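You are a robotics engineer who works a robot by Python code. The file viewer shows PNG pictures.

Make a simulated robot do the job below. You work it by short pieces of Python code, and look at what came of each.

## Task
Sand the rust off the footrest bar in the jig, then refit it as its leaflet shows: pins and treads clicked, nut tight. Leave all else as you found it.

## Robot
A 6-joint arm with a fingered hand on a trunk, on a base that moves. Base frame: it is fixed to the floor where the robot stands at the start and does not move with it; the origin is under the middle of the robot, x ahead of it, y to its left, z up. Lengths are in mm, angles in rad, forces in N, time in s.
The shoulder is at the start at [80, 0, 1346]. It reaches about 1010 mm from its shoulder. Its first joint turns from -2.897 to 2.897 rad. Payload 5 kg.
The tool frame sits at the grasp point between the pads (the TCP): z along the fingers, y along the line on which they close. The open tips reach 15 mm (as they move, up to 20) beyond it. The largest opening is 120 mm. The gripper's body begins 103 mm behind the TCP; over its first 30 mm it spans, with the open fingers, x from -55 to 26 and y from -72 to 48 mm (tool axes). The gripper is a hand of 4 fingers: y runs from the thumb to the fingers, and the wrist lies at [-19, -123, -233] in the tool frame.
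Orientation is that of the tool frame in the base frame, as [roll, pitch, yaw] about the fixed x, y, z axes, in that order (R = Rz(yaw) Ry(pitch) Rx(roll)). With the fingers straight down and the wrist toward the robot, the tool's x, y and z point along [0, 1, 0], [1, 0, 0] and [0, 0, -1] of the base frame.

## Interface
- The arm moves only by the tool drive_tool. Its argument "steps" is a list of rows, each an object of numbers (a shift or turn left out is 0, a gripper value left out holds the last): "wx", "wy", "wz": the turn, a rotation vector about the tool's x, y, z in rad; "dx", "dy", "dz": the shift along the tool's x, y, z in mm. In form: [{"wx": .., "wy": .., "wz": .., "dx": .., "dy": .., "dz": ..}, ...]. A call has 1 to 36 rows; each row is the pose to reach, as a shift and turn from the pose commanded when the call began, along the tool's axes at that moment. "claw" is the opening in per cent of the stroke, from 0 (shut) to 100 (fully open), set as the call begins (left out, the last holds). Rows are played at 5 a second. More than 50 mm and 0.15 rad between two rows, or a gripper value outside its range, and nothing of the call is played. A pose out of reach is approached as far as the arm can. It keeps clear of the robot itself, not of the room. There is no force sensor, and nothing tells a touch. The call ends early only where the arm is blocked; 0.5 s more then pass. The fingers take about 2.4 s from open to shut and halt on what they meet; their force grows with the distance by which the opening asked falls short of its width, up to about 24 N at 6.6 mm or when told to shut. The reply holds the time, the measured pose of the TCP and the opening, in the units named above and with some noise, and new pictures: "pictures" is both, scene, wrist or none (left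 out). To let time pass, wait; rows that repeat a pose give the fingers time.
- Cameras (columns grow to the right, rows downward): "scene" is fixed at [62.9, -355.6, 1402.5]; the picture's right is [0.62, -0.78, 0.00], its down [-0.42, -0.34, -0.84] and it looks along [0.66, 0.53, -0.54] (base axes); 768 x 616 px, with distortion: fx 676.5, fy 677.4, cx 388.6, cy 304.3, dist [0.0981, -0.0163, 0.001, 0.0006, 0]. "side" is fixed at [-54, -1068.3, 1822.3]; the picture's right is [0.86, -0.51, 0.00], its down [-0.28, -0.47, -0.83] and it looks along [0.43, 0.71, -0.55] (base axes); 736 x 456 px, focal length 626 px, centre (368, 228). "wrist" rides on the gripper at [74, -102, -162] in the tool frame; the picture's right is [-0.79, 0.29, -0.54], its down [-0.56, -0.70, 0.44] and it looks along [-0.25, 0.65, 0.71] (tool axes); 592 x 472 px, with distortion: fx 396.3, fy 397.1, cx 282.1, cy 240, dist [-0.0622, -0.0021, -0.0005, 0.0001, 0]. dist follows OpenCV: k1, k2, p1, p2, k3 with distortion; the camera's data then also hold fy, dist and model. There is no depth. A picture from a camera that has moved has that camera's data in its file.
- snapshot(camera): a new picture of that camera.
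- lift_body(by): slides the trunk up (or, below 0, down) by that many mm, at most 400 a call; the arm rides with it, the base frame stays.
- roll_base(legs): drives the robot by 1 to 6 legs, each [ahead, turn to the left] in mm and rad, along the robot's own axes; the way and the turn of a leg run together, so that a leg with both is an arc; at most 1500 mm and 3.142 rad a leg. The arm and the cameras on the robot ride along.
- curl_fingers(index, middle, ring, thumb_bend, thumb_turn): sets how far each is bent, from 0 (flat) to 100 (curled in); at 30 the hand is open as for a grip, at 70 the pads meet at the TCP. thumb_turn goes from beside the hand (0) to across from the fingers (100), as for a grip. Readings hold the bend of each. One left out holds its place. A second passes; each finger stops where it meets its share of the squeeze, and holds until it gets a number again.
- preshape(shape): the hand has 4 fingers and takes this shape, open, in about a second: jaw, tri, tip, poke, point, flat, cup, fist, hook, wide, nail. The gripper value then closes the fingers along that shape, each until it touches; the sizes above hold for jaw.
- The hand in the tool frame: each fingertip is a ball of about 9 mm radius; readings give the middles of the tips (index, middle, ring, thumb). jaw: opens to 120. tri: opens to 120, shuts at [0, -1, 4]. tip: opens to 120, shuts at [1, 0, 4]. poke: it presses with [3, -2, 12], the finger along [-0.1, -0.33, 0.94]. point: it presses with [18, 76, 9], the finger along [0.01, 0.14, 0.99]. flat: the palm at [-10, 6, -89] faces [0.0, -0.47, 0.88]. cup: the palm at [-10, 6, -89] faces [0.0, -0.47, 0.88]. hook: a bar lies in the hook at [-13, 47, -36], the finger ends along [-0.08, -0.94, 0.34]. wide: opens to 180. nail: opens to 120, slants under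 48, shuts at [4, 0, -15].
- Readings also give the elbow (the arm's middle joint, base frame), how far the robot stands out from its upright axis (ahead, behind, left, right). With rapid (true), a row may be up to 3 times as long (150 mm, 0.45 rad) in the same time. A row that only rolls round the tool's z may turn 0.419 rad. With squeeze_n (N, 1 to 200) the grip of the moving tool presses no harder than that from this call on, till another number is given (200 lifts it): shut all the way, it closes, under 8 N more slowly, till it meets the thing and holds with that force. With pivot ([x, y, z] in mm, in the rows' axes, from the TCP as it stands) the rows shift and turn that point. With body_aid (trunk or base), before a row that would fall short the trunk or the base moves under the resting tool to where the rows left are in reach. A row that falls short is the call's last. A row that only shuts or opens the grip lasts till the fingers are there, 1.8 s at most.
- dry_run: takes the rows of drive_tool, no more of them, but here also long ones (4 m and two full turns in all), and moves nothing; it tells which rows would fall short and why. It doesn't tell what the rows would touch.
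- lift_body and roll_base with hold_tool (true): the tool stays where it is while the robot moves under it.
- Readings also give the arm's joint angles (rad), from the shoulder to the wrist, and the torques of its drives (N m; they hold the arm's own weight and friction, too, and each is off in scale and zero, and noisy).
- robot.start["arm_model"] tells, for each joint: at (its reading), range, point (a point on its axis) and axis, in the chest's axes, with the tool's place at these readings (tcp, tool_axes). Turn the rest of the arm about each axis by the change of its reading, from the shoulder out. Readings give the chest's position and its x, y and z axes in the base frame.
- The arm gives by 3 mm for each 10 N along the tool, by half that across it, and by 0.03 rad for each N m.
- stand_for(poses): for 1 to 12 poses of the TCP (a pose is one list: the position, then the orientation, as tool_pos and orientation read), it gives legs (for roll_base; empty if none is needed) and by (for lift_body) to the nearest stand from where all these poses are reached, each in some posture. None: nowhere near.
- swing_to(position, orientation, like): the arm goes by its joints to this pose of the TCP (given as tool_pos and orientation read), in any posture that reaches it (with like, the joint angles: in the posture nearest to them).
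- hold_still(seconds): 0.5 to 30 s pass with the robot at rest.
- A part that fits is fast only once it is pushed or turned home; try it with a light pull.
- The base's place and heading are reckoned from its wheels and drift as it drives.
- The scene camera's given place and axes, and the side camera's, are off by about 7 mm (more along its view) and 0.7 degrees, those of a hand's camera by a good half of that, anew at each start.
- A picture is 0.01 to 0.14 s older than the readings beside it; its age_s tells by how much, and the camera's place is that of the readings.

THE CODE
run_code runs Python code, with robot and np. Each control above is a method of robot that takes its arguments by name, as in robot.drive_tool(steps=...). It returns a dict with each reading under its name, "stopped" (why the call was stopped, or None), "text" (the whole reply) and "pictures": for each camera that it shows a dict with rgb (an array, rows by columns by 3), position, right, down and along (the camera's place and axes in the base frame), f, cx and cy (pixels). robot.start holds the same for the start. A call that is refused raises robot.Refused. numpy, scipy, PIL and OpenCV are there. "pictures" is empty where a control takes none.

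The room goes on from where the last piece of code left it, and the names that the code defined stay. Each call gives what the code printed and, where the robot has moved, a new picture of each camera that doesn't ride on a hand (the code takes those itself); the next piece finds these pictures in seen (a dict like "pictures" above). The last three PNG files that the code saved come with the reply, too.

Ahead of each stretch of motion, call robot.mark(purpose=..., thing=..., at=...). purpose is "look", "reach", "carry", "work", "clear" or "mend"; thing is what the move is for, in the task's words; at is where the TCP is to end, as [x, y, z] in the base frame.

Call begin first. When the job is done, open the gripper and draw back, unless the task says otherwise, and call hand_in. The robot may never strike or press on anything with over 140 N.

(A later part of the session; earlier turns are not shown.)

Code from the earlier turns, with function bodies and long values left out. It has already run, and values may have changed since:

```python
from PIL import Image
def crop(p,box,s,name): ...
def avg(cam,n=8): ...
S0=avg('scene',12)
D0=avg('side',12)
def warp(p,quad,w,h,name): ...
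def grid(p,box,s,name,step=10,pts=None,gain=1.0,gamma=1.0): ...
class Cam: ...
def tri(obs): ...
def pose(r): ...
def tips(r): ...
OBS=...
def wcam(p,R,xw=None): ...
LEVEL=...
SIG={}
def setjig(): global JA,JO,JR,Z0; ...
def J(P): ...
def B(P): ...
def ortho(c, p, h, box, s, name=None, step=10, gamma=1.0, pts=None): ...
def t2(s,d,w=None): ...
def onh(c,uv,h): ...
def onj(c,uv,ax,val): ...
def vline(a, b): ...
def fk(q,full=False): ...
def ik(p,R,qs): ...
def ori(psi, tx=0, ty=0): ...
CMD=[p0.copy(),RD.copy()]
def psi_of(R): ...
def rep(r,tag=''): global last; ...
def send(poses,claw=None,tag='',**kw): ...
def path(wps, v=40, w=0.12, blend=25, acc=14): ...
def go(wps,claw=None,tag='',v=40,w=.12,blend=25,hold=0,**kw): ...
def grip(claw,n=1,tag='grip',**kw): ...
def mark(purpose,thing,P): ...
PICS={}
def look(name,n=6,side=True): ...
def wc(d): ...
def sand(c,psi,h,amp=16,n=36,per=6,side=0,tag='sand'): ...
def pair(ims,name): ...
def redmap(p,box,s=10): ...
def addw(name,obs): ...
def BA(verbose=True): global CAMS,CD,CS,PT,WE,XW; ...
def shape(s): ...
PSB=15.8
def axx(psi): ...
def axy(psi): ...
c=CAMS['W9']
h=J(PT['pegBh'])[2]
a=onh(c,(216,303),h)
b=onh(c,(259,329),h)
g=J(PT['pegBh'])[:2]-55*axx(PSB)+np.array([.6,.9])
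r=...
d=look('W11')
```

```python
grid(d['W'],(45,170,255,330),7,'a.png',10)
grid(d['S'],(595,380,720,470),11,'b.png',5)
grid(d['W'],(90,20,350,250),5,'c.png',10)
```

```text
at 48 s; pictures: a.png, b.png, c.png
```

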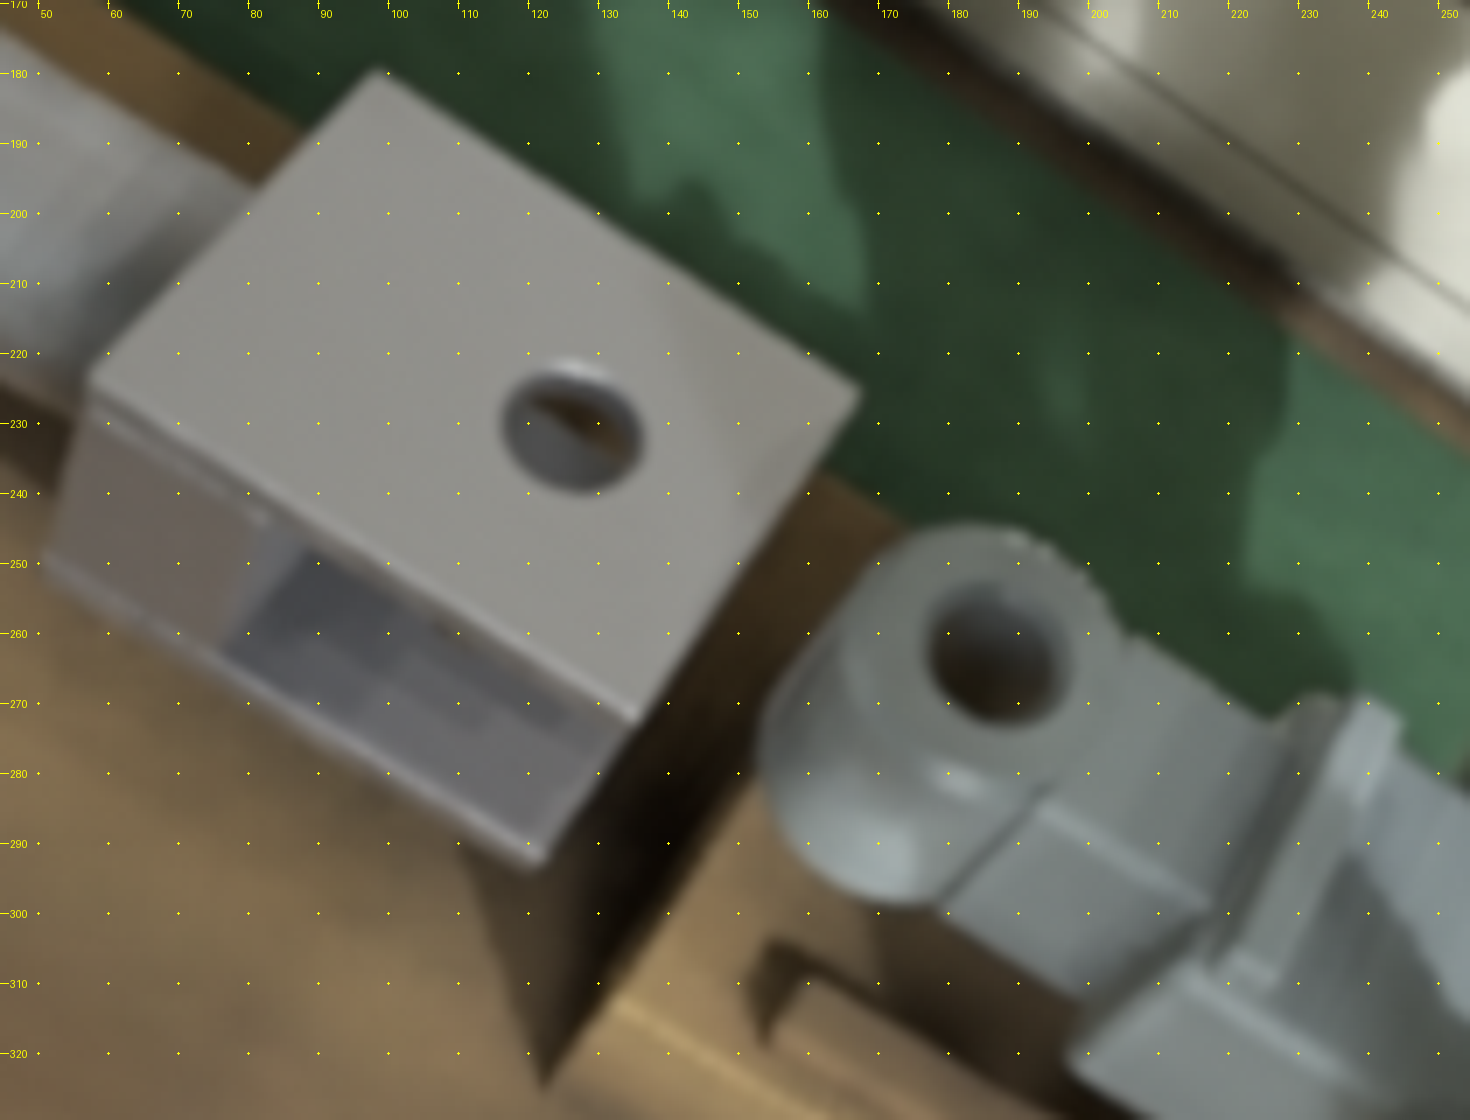

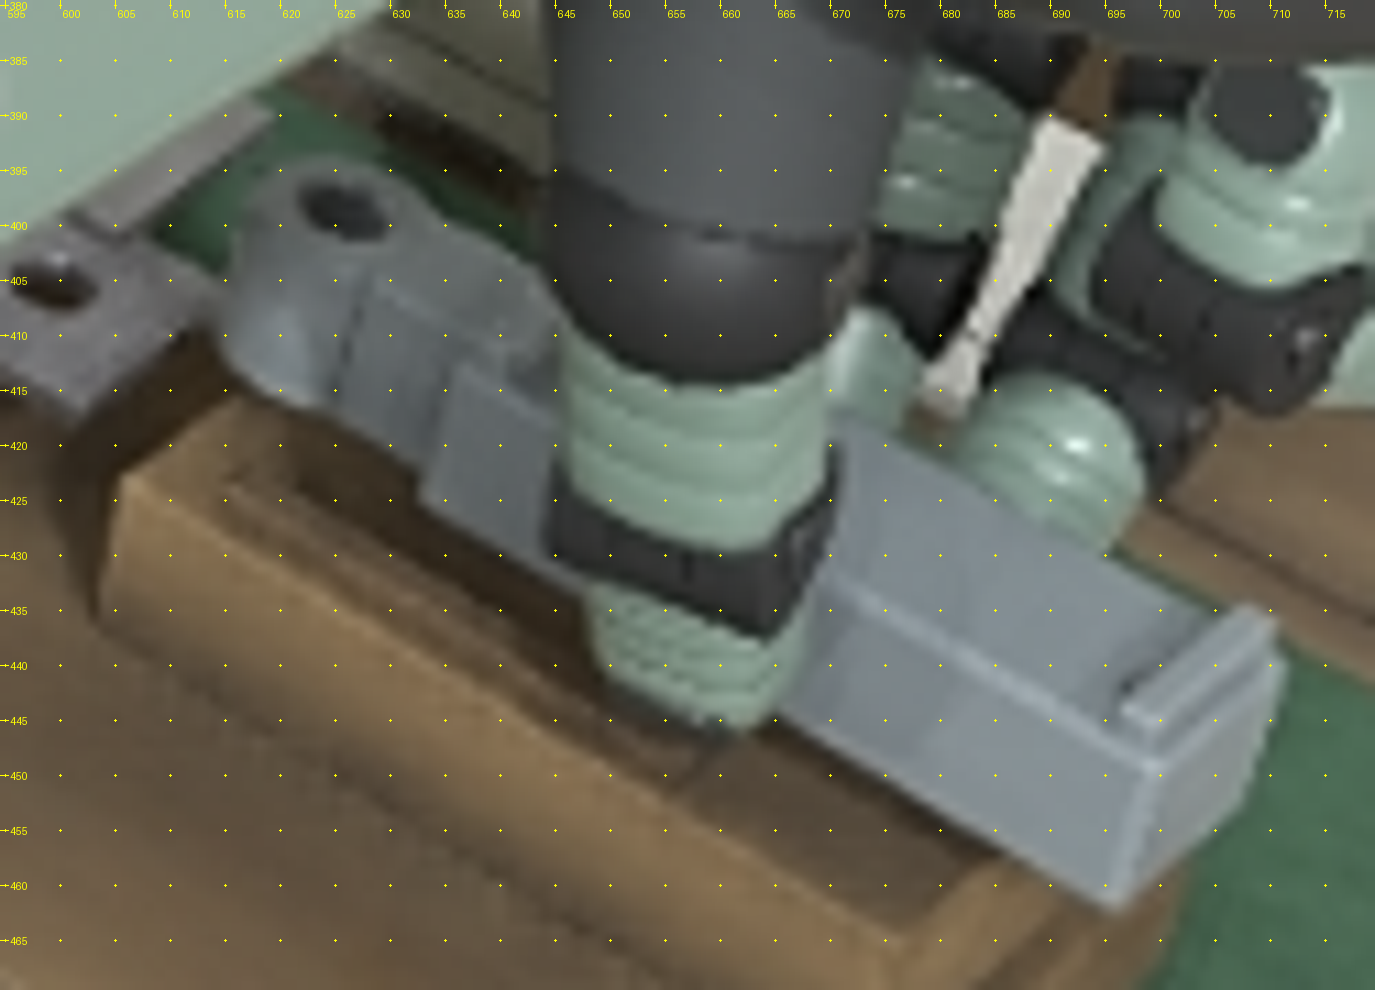

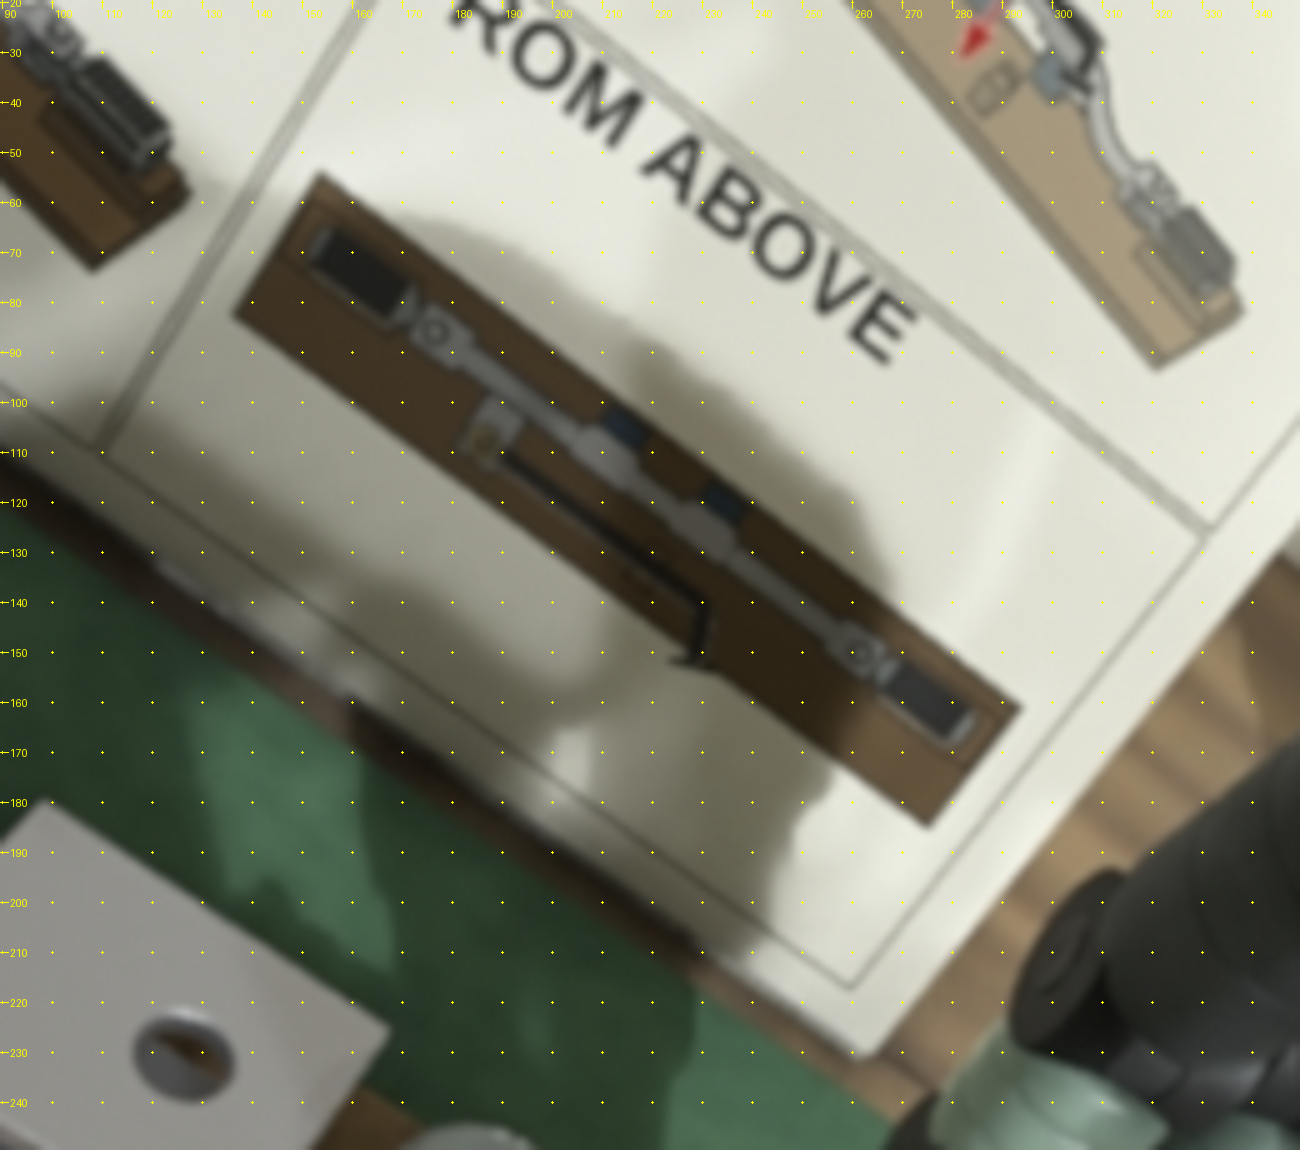

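```python
OBS.update({'cR1':{'S':(592.8,375.2)},'cR2':{'S':(619.6,390)},'cR3':{'S':(606,400.6)},'cR4':{'S':(578.6,385.6)},'pegB11':{'S':(625.6,398.8)},'lf1':{'S':(705.6,377.2)},'lf2':{'S':(697,393.4)}})
addw('W11',{'holeR':(126.2,230.6),'cR1':(98.3,178.8),'cR2':(168,225.5),'cR3':(135.3,272),'cR4':(57,223),'bRFL':(132,313),'leafBR':(262,232.5),'pegB11':(187,263),'lf1':(294.2,161),'lf2':(275.2,185.5)})
LEVEL[1]+=['cR1','cR2','cR3','cR4']
addw('W10',{'holeL':(404.3,74.3),'jigFL':(229,32.5),'ring':(456.5,429)})
BA()
def intool(P,r): p,R=pose(r); return (P-p)@R
print('peg hole in tool (W11)',intool(PT['pegB11'],PICS['W11']['r']))
c=CAMS['W10']; P=c.onz((187,262.7),PT['pegBh'][2]); print('W10',J(P),intool(P,PICS['W10']['r']))
c=CAMS['W11']; hp=J(PT['pegB11'])[2]
print('peg edges',[onh(c,uv,hp).round(1) for uv in [(246,277.5),(300,311)]],[onh(CS,uv,hp).round(1) for uv in [(670,432),(699,449.5),(672,418.5),(702,434.5)]],[onh(CS,uv,hp-22.8).round(1) for uv in [(632.5,424.5),(696,463)]])
print('rail',[onh(c,uv,42.6).round(1) for uv in [(161,309),(230,352),(154,319)]])
```

```text
cost 25.8089864288105
[[ -3.27   2.4  -11.28  -0.04   0.22  -0.51]
 [  3.02   3.18  -2.81   0.16   0.35   0.2 ]
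 [  2.29  -1.55   0.67   0.04   0.14   0.69]]
holeR [  -0.87 -184.78   65.98] [1.  0.7 1.3] {'S': [-0.0, 0.2], 'D': [-0.0, -0.1], 'W11': [-0.0, -0.0]}
holeRlow [  -0.96 -184.78   41.42] [1.1 0.8 1.5] {'S': [-0.1, -0.1], 'D': [0.3, 0.1]}
holeL [  0.87 178.97  65.96] [1.3 0.7 1.2] {'S': [-0.1, 0.3], 'D': [0.2, -0.1], 'W9': [0.2, -0.4], 'W10': [-0.2, 0.3]}
pegAh [-165.83  101.97   21.95] [0.9 0.8 1.2] {'S': [0.2, -0.2], 'D': [0.3, -0.1], 'W7': [-0.4, -0.1]}
pegBh [-246.77  182.27   22.16] [0.7 0.7 1. ] {'S': [-0.1, 0.1], 'D': [0.2, -0.3], 'W7': [0.1, 0.2], 'W9': [-0.1, 0.1]}
pegBc [-230.82   88.52   -0.59] [1.2 1.3 1.3] {'S': [0.1, -0.1], 'D': [-0.3, -0.0]}
eye [-104.33   52.8    12.98] [1.2 1.4 1.7] {'S': [0.1, 0.1], 'D': [-0.1, 0.3], 'W6': [0.1, -0.2]}
ring [-196.25    1.7    21.16] [0.9 0.9 1.2] {'S': [0.3, 0.0], 'D': [0.1, -0.1], 'W0': [0.3, -0.5], 'W7': [0.1, -0.4], 'W9': [-0.4, -0.9], 'W10': [0.2, 1.6]}
nut [-229.03 -276.36   11.65] [1.8 1.3 2.6] {'S': [0.0, -0.0], 'D': [-0.0, 0.0]}
pin1 [-130.81 -246.94   52.07] [1.7 1.1 1.9] {'S': [-0.0, 0.0], 'D': [0.1, -0.0]}
pin2 [-130.55 -286.74   52.01] [1.7 1.1 1.9] {'S': [0.0, -0.0], 'D': [-0.1, 0.0]}
jigFR [ -74.51 -301.31   16.88] [1.1 0.9 1.3] {'S': [0.0, -0.0], 'D': [0.4, -0.2]}
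jigFRb [ -74.32 -301.33   -0.16] [1.1 0.9 1.3] {'S': [-0.3, 0.3], 'D': [0.3, 0.1]}
jigBR [  37.97 -302.47   16.94] [1.5 1.  1.3] {'S': [0.1, -0.0], 'D': [-0.1, -0.1]}
jigFL [-72.78 295.94  17.11] [0.9 0.8 1.2] {'S': [-0.2, 0.2], 'D': [-0.0, -0.4], 'W3': [0.7, 0.7], 'W5': [-0.5, -0.7], 'W7': [-0.1, 0.5], 'W9': [-0.2, 0.4], 'W10': [-0.1, -0.3]}
bRFR [ -21.97 -297.45   39.9 ] [1.4 1.  1.4] {'S': [0.1, 0.1], 'D': [-0.1, -0.6]}
bRBR [  20.11 -297.85   39.92] [1.5 1.  1.4] {'S': [0.1, -0.1], 'D': [-0.2, -0.1]}
bRFL [ -22.77 -208.29   40.39] [0.9 0.8 1.3] {'S': [0.1, 0.3], 'D': [0.1, 0.2], 'W11': [-0.2, -0.2]}
bLFL [-19.52 291.38  39.98] [1.  0.9 1.3] {'S': [0.2, 0.2], 'D': [0.1, -0.7], 'W3': [-0.3, 0.6], 'W5': [0.3, -1.0], 'W7': [-0.2, -0.1], 'W9': [0.2, 0.3]}
leafTL [259.16 155.49 262.95] [2.3 1.3 1.5] {'S': [-0.2, -0.3], 'D': [0.3, 0.2], 'W0': [-0.1, 0.4]}
leafBR [ 106.32 -263.26   -1.24] [1.5 0.9 1.7] {'S': [0.0, 0.1], 'D': [-0.2, 0.1], 'W11': [0.1, -0.2]}
matBL [101.15 336.42  -0.71] [1.7 1.1 1.3] {'S': [0.3, -0.3], 'D': [-0.5, -0.1], 'W0': [0.4, 0.1], 'W9': [-0.4, 0.0]}
stud [-42.36 111.96  74.68] [3.6 3.  3.1] {'S': [-0.0, -0.0], 'D': [-0.0, 0.0]}
seam [ -96.84 -342.64   -0.7 ] [1.3 1.  1.3] {'S': [0.2, -0.2], 'D': [-0.5, 0.1]}
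tr1 [-278.23  -48.04   -0.47] [1.  1.2 1.3] {'S': [-0.1, -0.1], 'D': [0.2, 0.3]}
tr2 [-275.49 -180.71   -0.51] [1.  1.1 1.3] {'S': [-0.0, -0.0], 'D': [0.0, 0.1]}
pinblk [-146.76 -305.94   -0.51] [1.2 1.  1.3] {'S': [-0.0, -0.0], 'D': [0.1, 0.1]}
jaw1 [-202.55 -198.16   18.69] [2.2 1.5 2.8] {'S': [0.1, -0.2], 'D': [-0.2, 0.5]}
matFL [-288.55  337.92   -0.66] [0.7 0.7 1.2] {'W0': [-0.1, 0.1], 'W1': [0.1, 0.5], 'W2': [0.1, -0.2], 'W7': [-0.1, -0.5]}
plate [-55.68  95.84  45.51] [1.7 2.  1.8] {'S': [0.7, 0.1], 'W6': [-0.1, -0.9]}
studb [-40.29 113.93  45.92] [1.6 1.7 1.7] {'S': [-0.3, -0.2], 'W6': [-0.0, 0.5]}
cradb [-56.67 -35.68  17.09] [1.3 1.3 1.3] {'S': [-0.4, 0.5], 'W6': [0.5, 0.1]}
leafBL [ 98.13 140.56  15.49] [28.9 35.9 27.3] {'D': [-0.4, -0.2], 'W6': [0.2, 0.3]}
bLFR [-19.87 202.53  40.01] [2.1 1.3 1.3] {'S': [-0.2, 0.6], 'W9': [0.4, -0.6]}
cR1 [  14.92 -160.09   65.69] [1.1 0.8 1.3] {'S': [-0.1, -0.3], 'W11': [0.1, 0.2]}
cR2 [  14.36 -198.98   65.93] [1.1 0.8 1.3] {'S': [0.4, 0.0], 'W11': [-0.3, -0.0]}
cR3 [ -16.12 -198.82   65.78] [1.  0.7 1.3] {'S': [-0.4, 0.0], 'W11': [0.3, -0.0]}
cR4 [ -15.96 -160.24   65.59] [1.  0.8 1.3] {'S': [-0.2, -0.5], 'W11': [0.2, 0.2]}
pegB11 [  -1.8  -215.76   72.02] [1.2 0.8 1.6] {'S': [0.3, -0.1], 'W11': [-0.2, 0.1]}
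lf1 [ 134.65 -247.94   53.34] [2.1 0.9 1.9] {'S': [-0.1, 0.2], 'W11': [0.2, -0.2]}
lf2 [ 122.94 -247.98   32.91] [2.  0.9 2. ] {'S': [-0.1, 0.2], 'W11': [0.2, -0.2]}
W0 [-0.06 -0.16 -0.08  0.78  0.03  1.37]
W1 [ 0.17 -0.31 -0.17  0.43 -0.79 -0.23]
W2 [ 0.01  0.13  0.11 -0.12  0.23  0.22]
W3 [ 0.15 -0.34 -0.18  0.36 -0.66  0.13]
W5 [-0.09  0.42  0.26 -0.51  0.69 -0.03]
W6 [ 0.12  0.    0.04 -0.02  0.05  0.56]
W7 [-0.25  0.23  0.03 -0.35  1.27 -0.31]
W9 [ 0.07  0.28  0.02 -0.26 -0.2  -1.37]
W11 [ 0.1  -0.01  0.06 -0.99 -0.22 -0.23]
W10 [-0.37 -0.16 -0.17  0.57  0.19  0.66]
peg hole in tool (W11) [55.52  0.13 -3.78]
W10 [-246.26  183.44   22.16] [55.4  -0.1  -3.64]
peg edges [array([   9.7, -244.9,   72. ]), array([  10.5, -279.5,   72. ])] [array([ -15.1, -278.6,   72. ]), array([ -16.7, -312.5,   72. ]), array([   7.3, -268.6,   72. ]), array([   8.1, -303.2,   72. ])] [array([ -10.4, -234.6,   49.2]), array([ -12.7, -312.7,   49.2])]
rail [array([ -14.3, -219.4,   42.6]), array([ -15.4, -262. ,   42.6]), array([ -20.7, -218.9,   42.6])]
at 48 s; pictures: none, as the robot has not moved
```

```python
d=PICS['W11']
ims=[ortho(CAMS['W11'],d['W'],72,(-35,30,-325,-195),11,None,10),ortho(CS,d['S'],72,(-35,30,-325,-195),11,None,10)]
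def stack(ims,name):
    o=Image.new('RGB',(max(i.width for i in ims),sum(i.height for i in ims))); y=0
    for i in ims: o.paste(i,(0,y)); y+=i.height
    o.save(name)
stack(ims,'a.png')
stack([ortho(CD,d['D'],72,(-35,30,-325,-195),11,None,10),ortho(CS,S0,42,(-35,30,-325,-195),11,None,10)],'b.png')
```

```text
at 48 s; pictures: a.png, b.png
```

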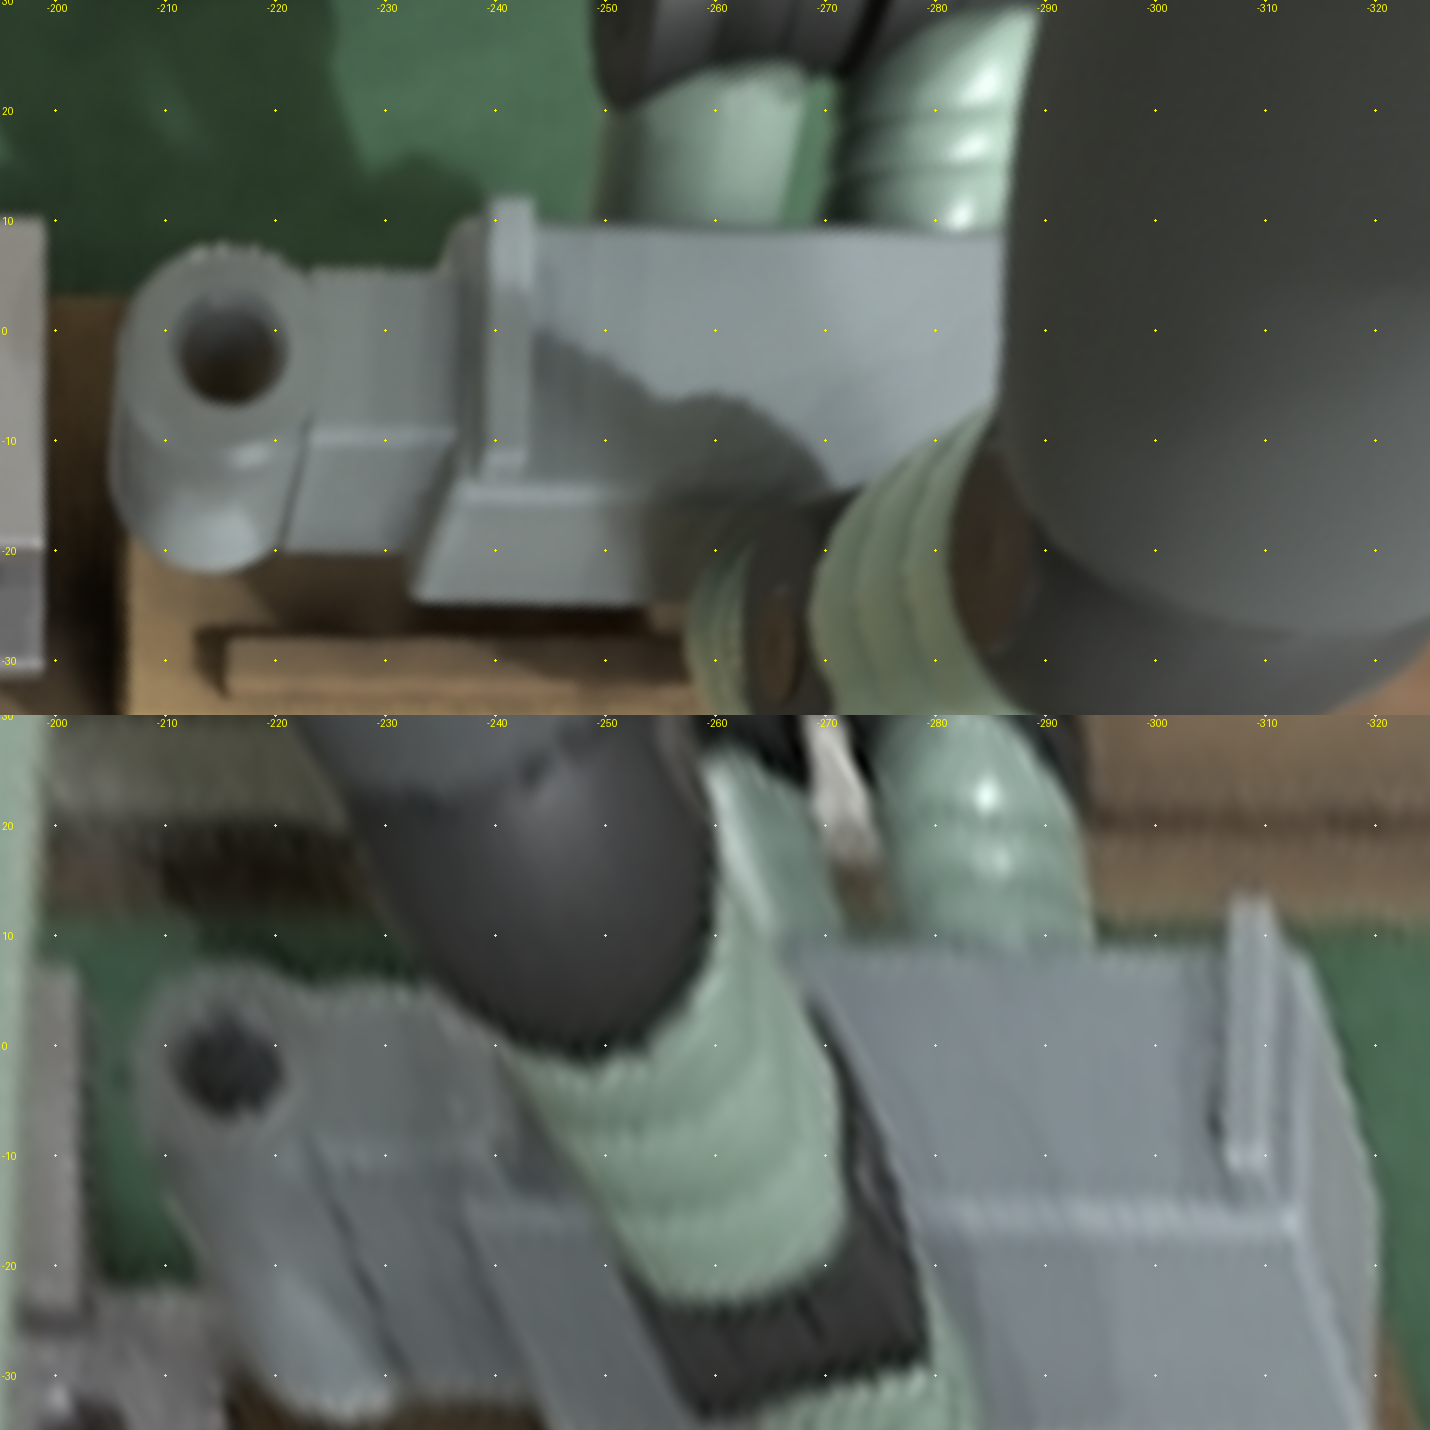

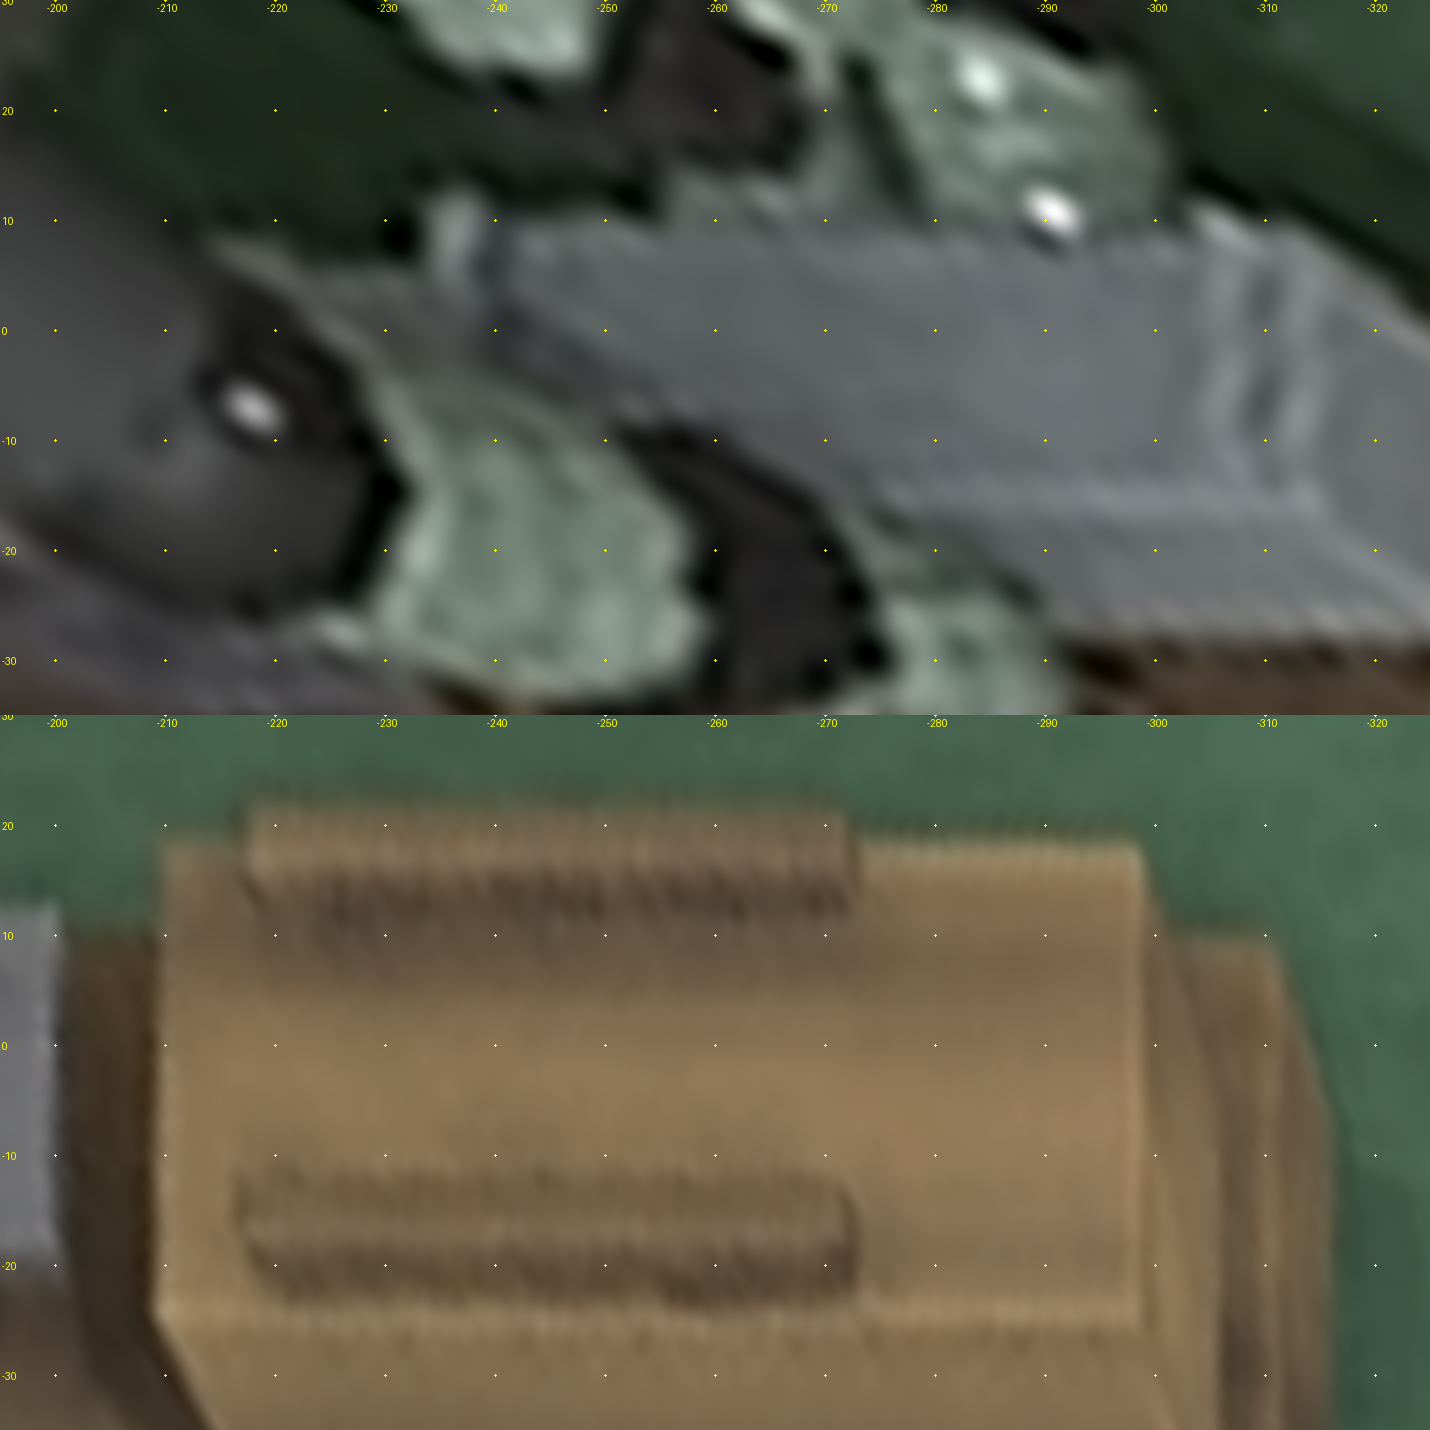

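```python
def tq(r): return np.array(r['joint torques'])
PS=0.65
r=go([((0.5,-269,58.9),ori(PS),6),((0.5,-259,58.9),ori(PS),5)],blend=2,tag='mouth')
print(r['fingertips'],r['joint torques'])
d=look('W12',side=False); grid(d['W'],(85,170,295,330),7,'a.png',10)
grid(d['S'],(575,370,720,470),9,'b.png',5)
```

```text
mouth t 49.4 J [   0.43 -263.     61.41] psi 0.4 err [-0.07 -4.    2.51] rot(mrad) [-9.6 -4.   4.3] w 22.0 stop None
[[11.0, 18.3, 3.2], [-11.9, 17.6, 4.0], [-32.3, -5.3, -78.3], [-0.4, -20.3, 2.1]] [-0.14, 23.69, -2.08, 8.78, 1.8, 0.13, 0.08]
at 49 s; pictures: scene, side, a.png, b.png
```

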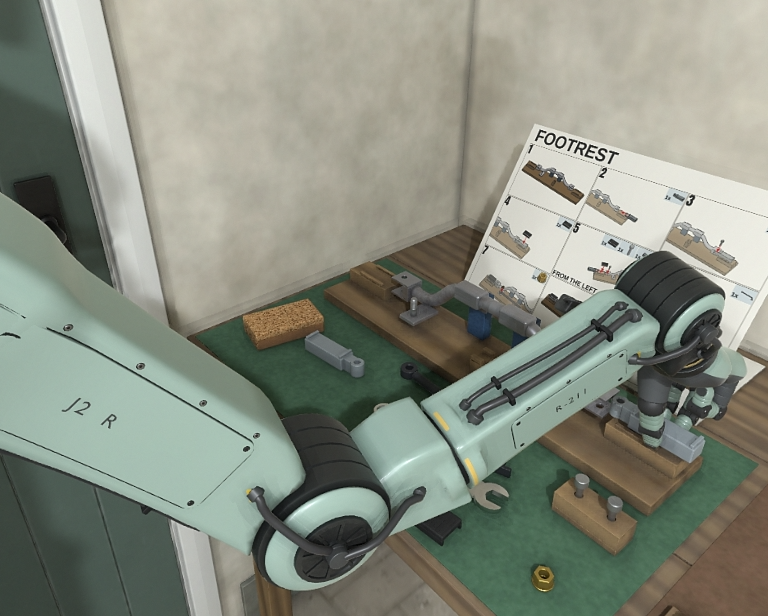

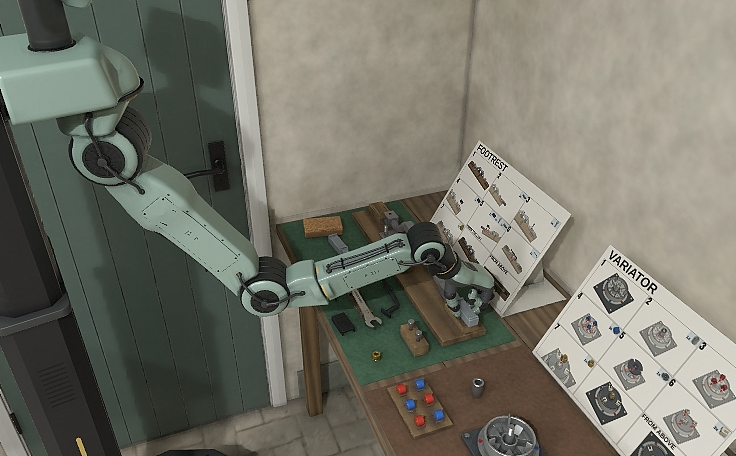

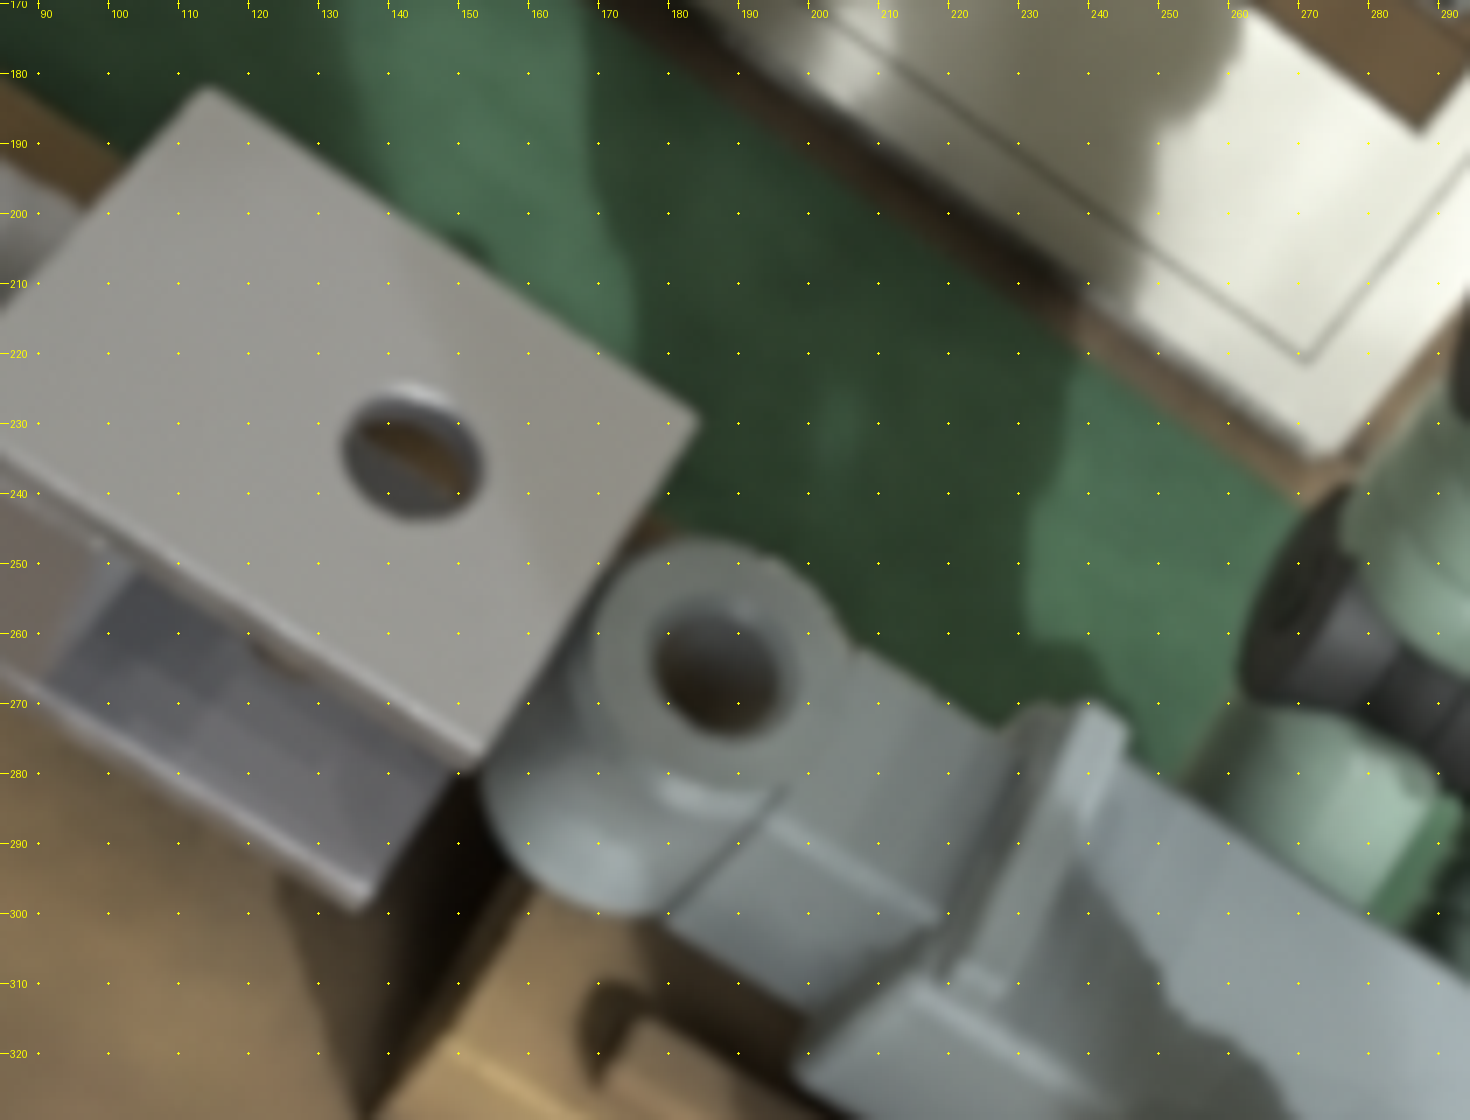

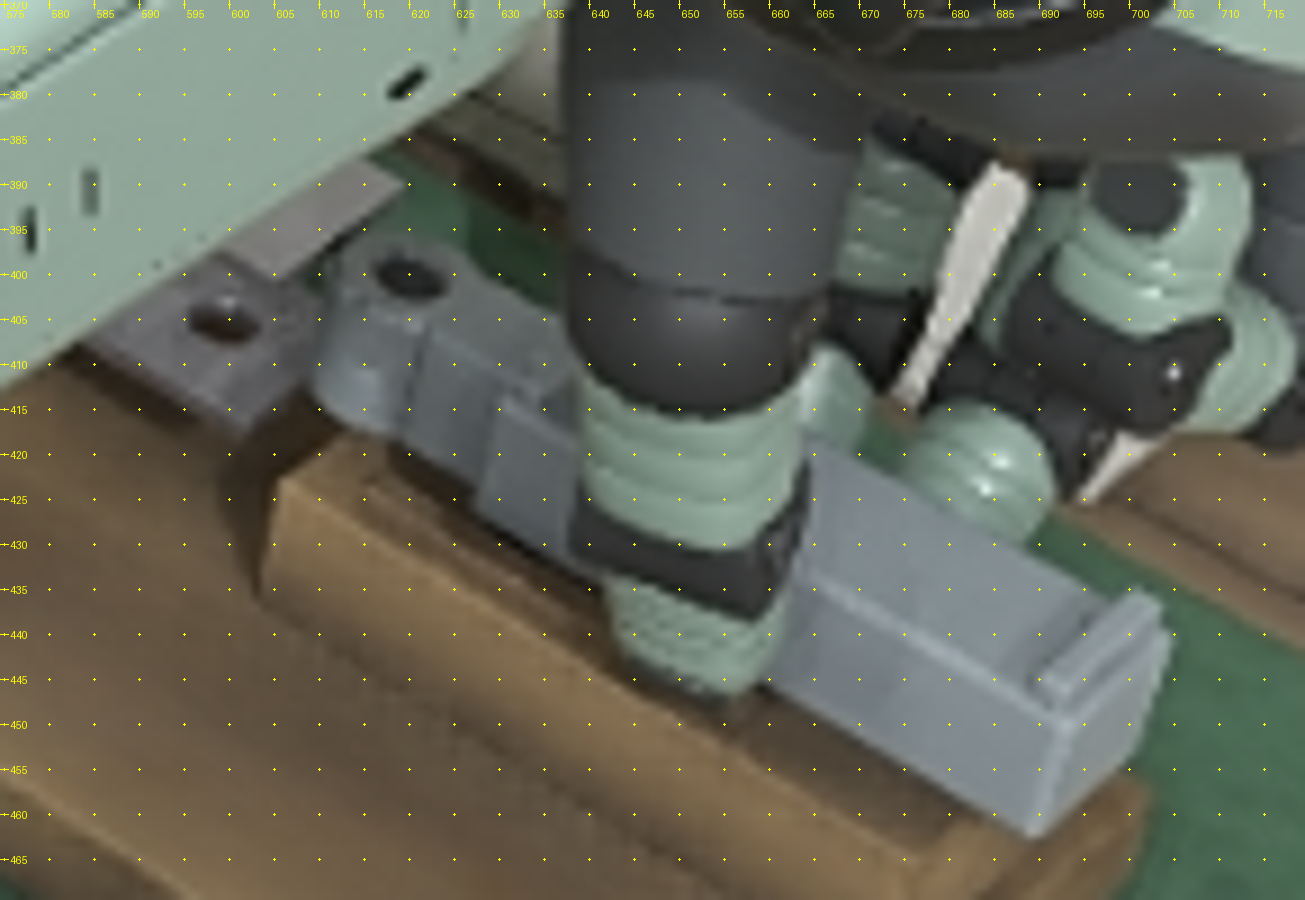

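```python
OBS['pegB12']={'S':(620.1,400.3)}
addw('W12',{'holeR':(143.3,234.3),'cR1':(114.3,181.5),'cR2':(184.8,229.5),'cR3':(153.3,277.2),'bRFL':(148.5,318.3),'leafBR':(273.8,235.5),'pegB12':(188,264.8),'lf2':(287.3,189)})
BA(False)
for k in('holeR','pegB12','pegB11','bRFL','cR1','cR2','cR3'): print(k,J(PT[k]))
print(WE['W12']*[1,1,1,1e3,1e3,1e3],intool(PT['pegB12'],PICS['W12']['r']))
d=PICS['W12']; d['D']=avg('side',10)
hp=J(PT['pegB12'])[2]
stack([ortho(CAMS['W12'],d['W'],42,(-35,30,-325,-195),11,None,10),ortho(CS,d['S'],42,(-35,30,-325,-195),11,None,10)],'a.png')
stack([ortho(CD,d['D'],42,(-35,30,-325,-195),11,None,10),ortho(CD,D0,42,(-35,30,-325,-195),11,None,10)],'b.png')
stack([ortho(CAMS['W12'],d['W'],hp,(-35,30,-325,-195),11,None,10),ortho(CS,d['S'],hp,(-35,30,-325,-195),11,None,10)],'c.png')
```

```text
cost 27.693773545460484
[[ -3.34   2.18 -11.    -0.04   0.22  -0.54]
 [  3.27   2.64  -2.77   0.15   0.35   0.17]
 [  2.41  -1.53   0.67   0.05   0.13   0.69]]
holeR [  -0.54 -184.45   65.99]
pegB12 [  -0.44 -208.78   64.63]
pegB11 [  -1.56 -215.5    72.13]
bRFL [ -22.36 -208.06   40.49]
cR1 [  15.2  -159.73   65.71]
cR2 [  14.6  -198.71   65.98]
cR3 [ -15.92 -198.49   65.81]
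[-0.28 -0.32 -0.1   0.36  0.12  0.18] [54.21 -0.46 -3.44]
at 49 s; pictures: a.png, b.png, c.png
```

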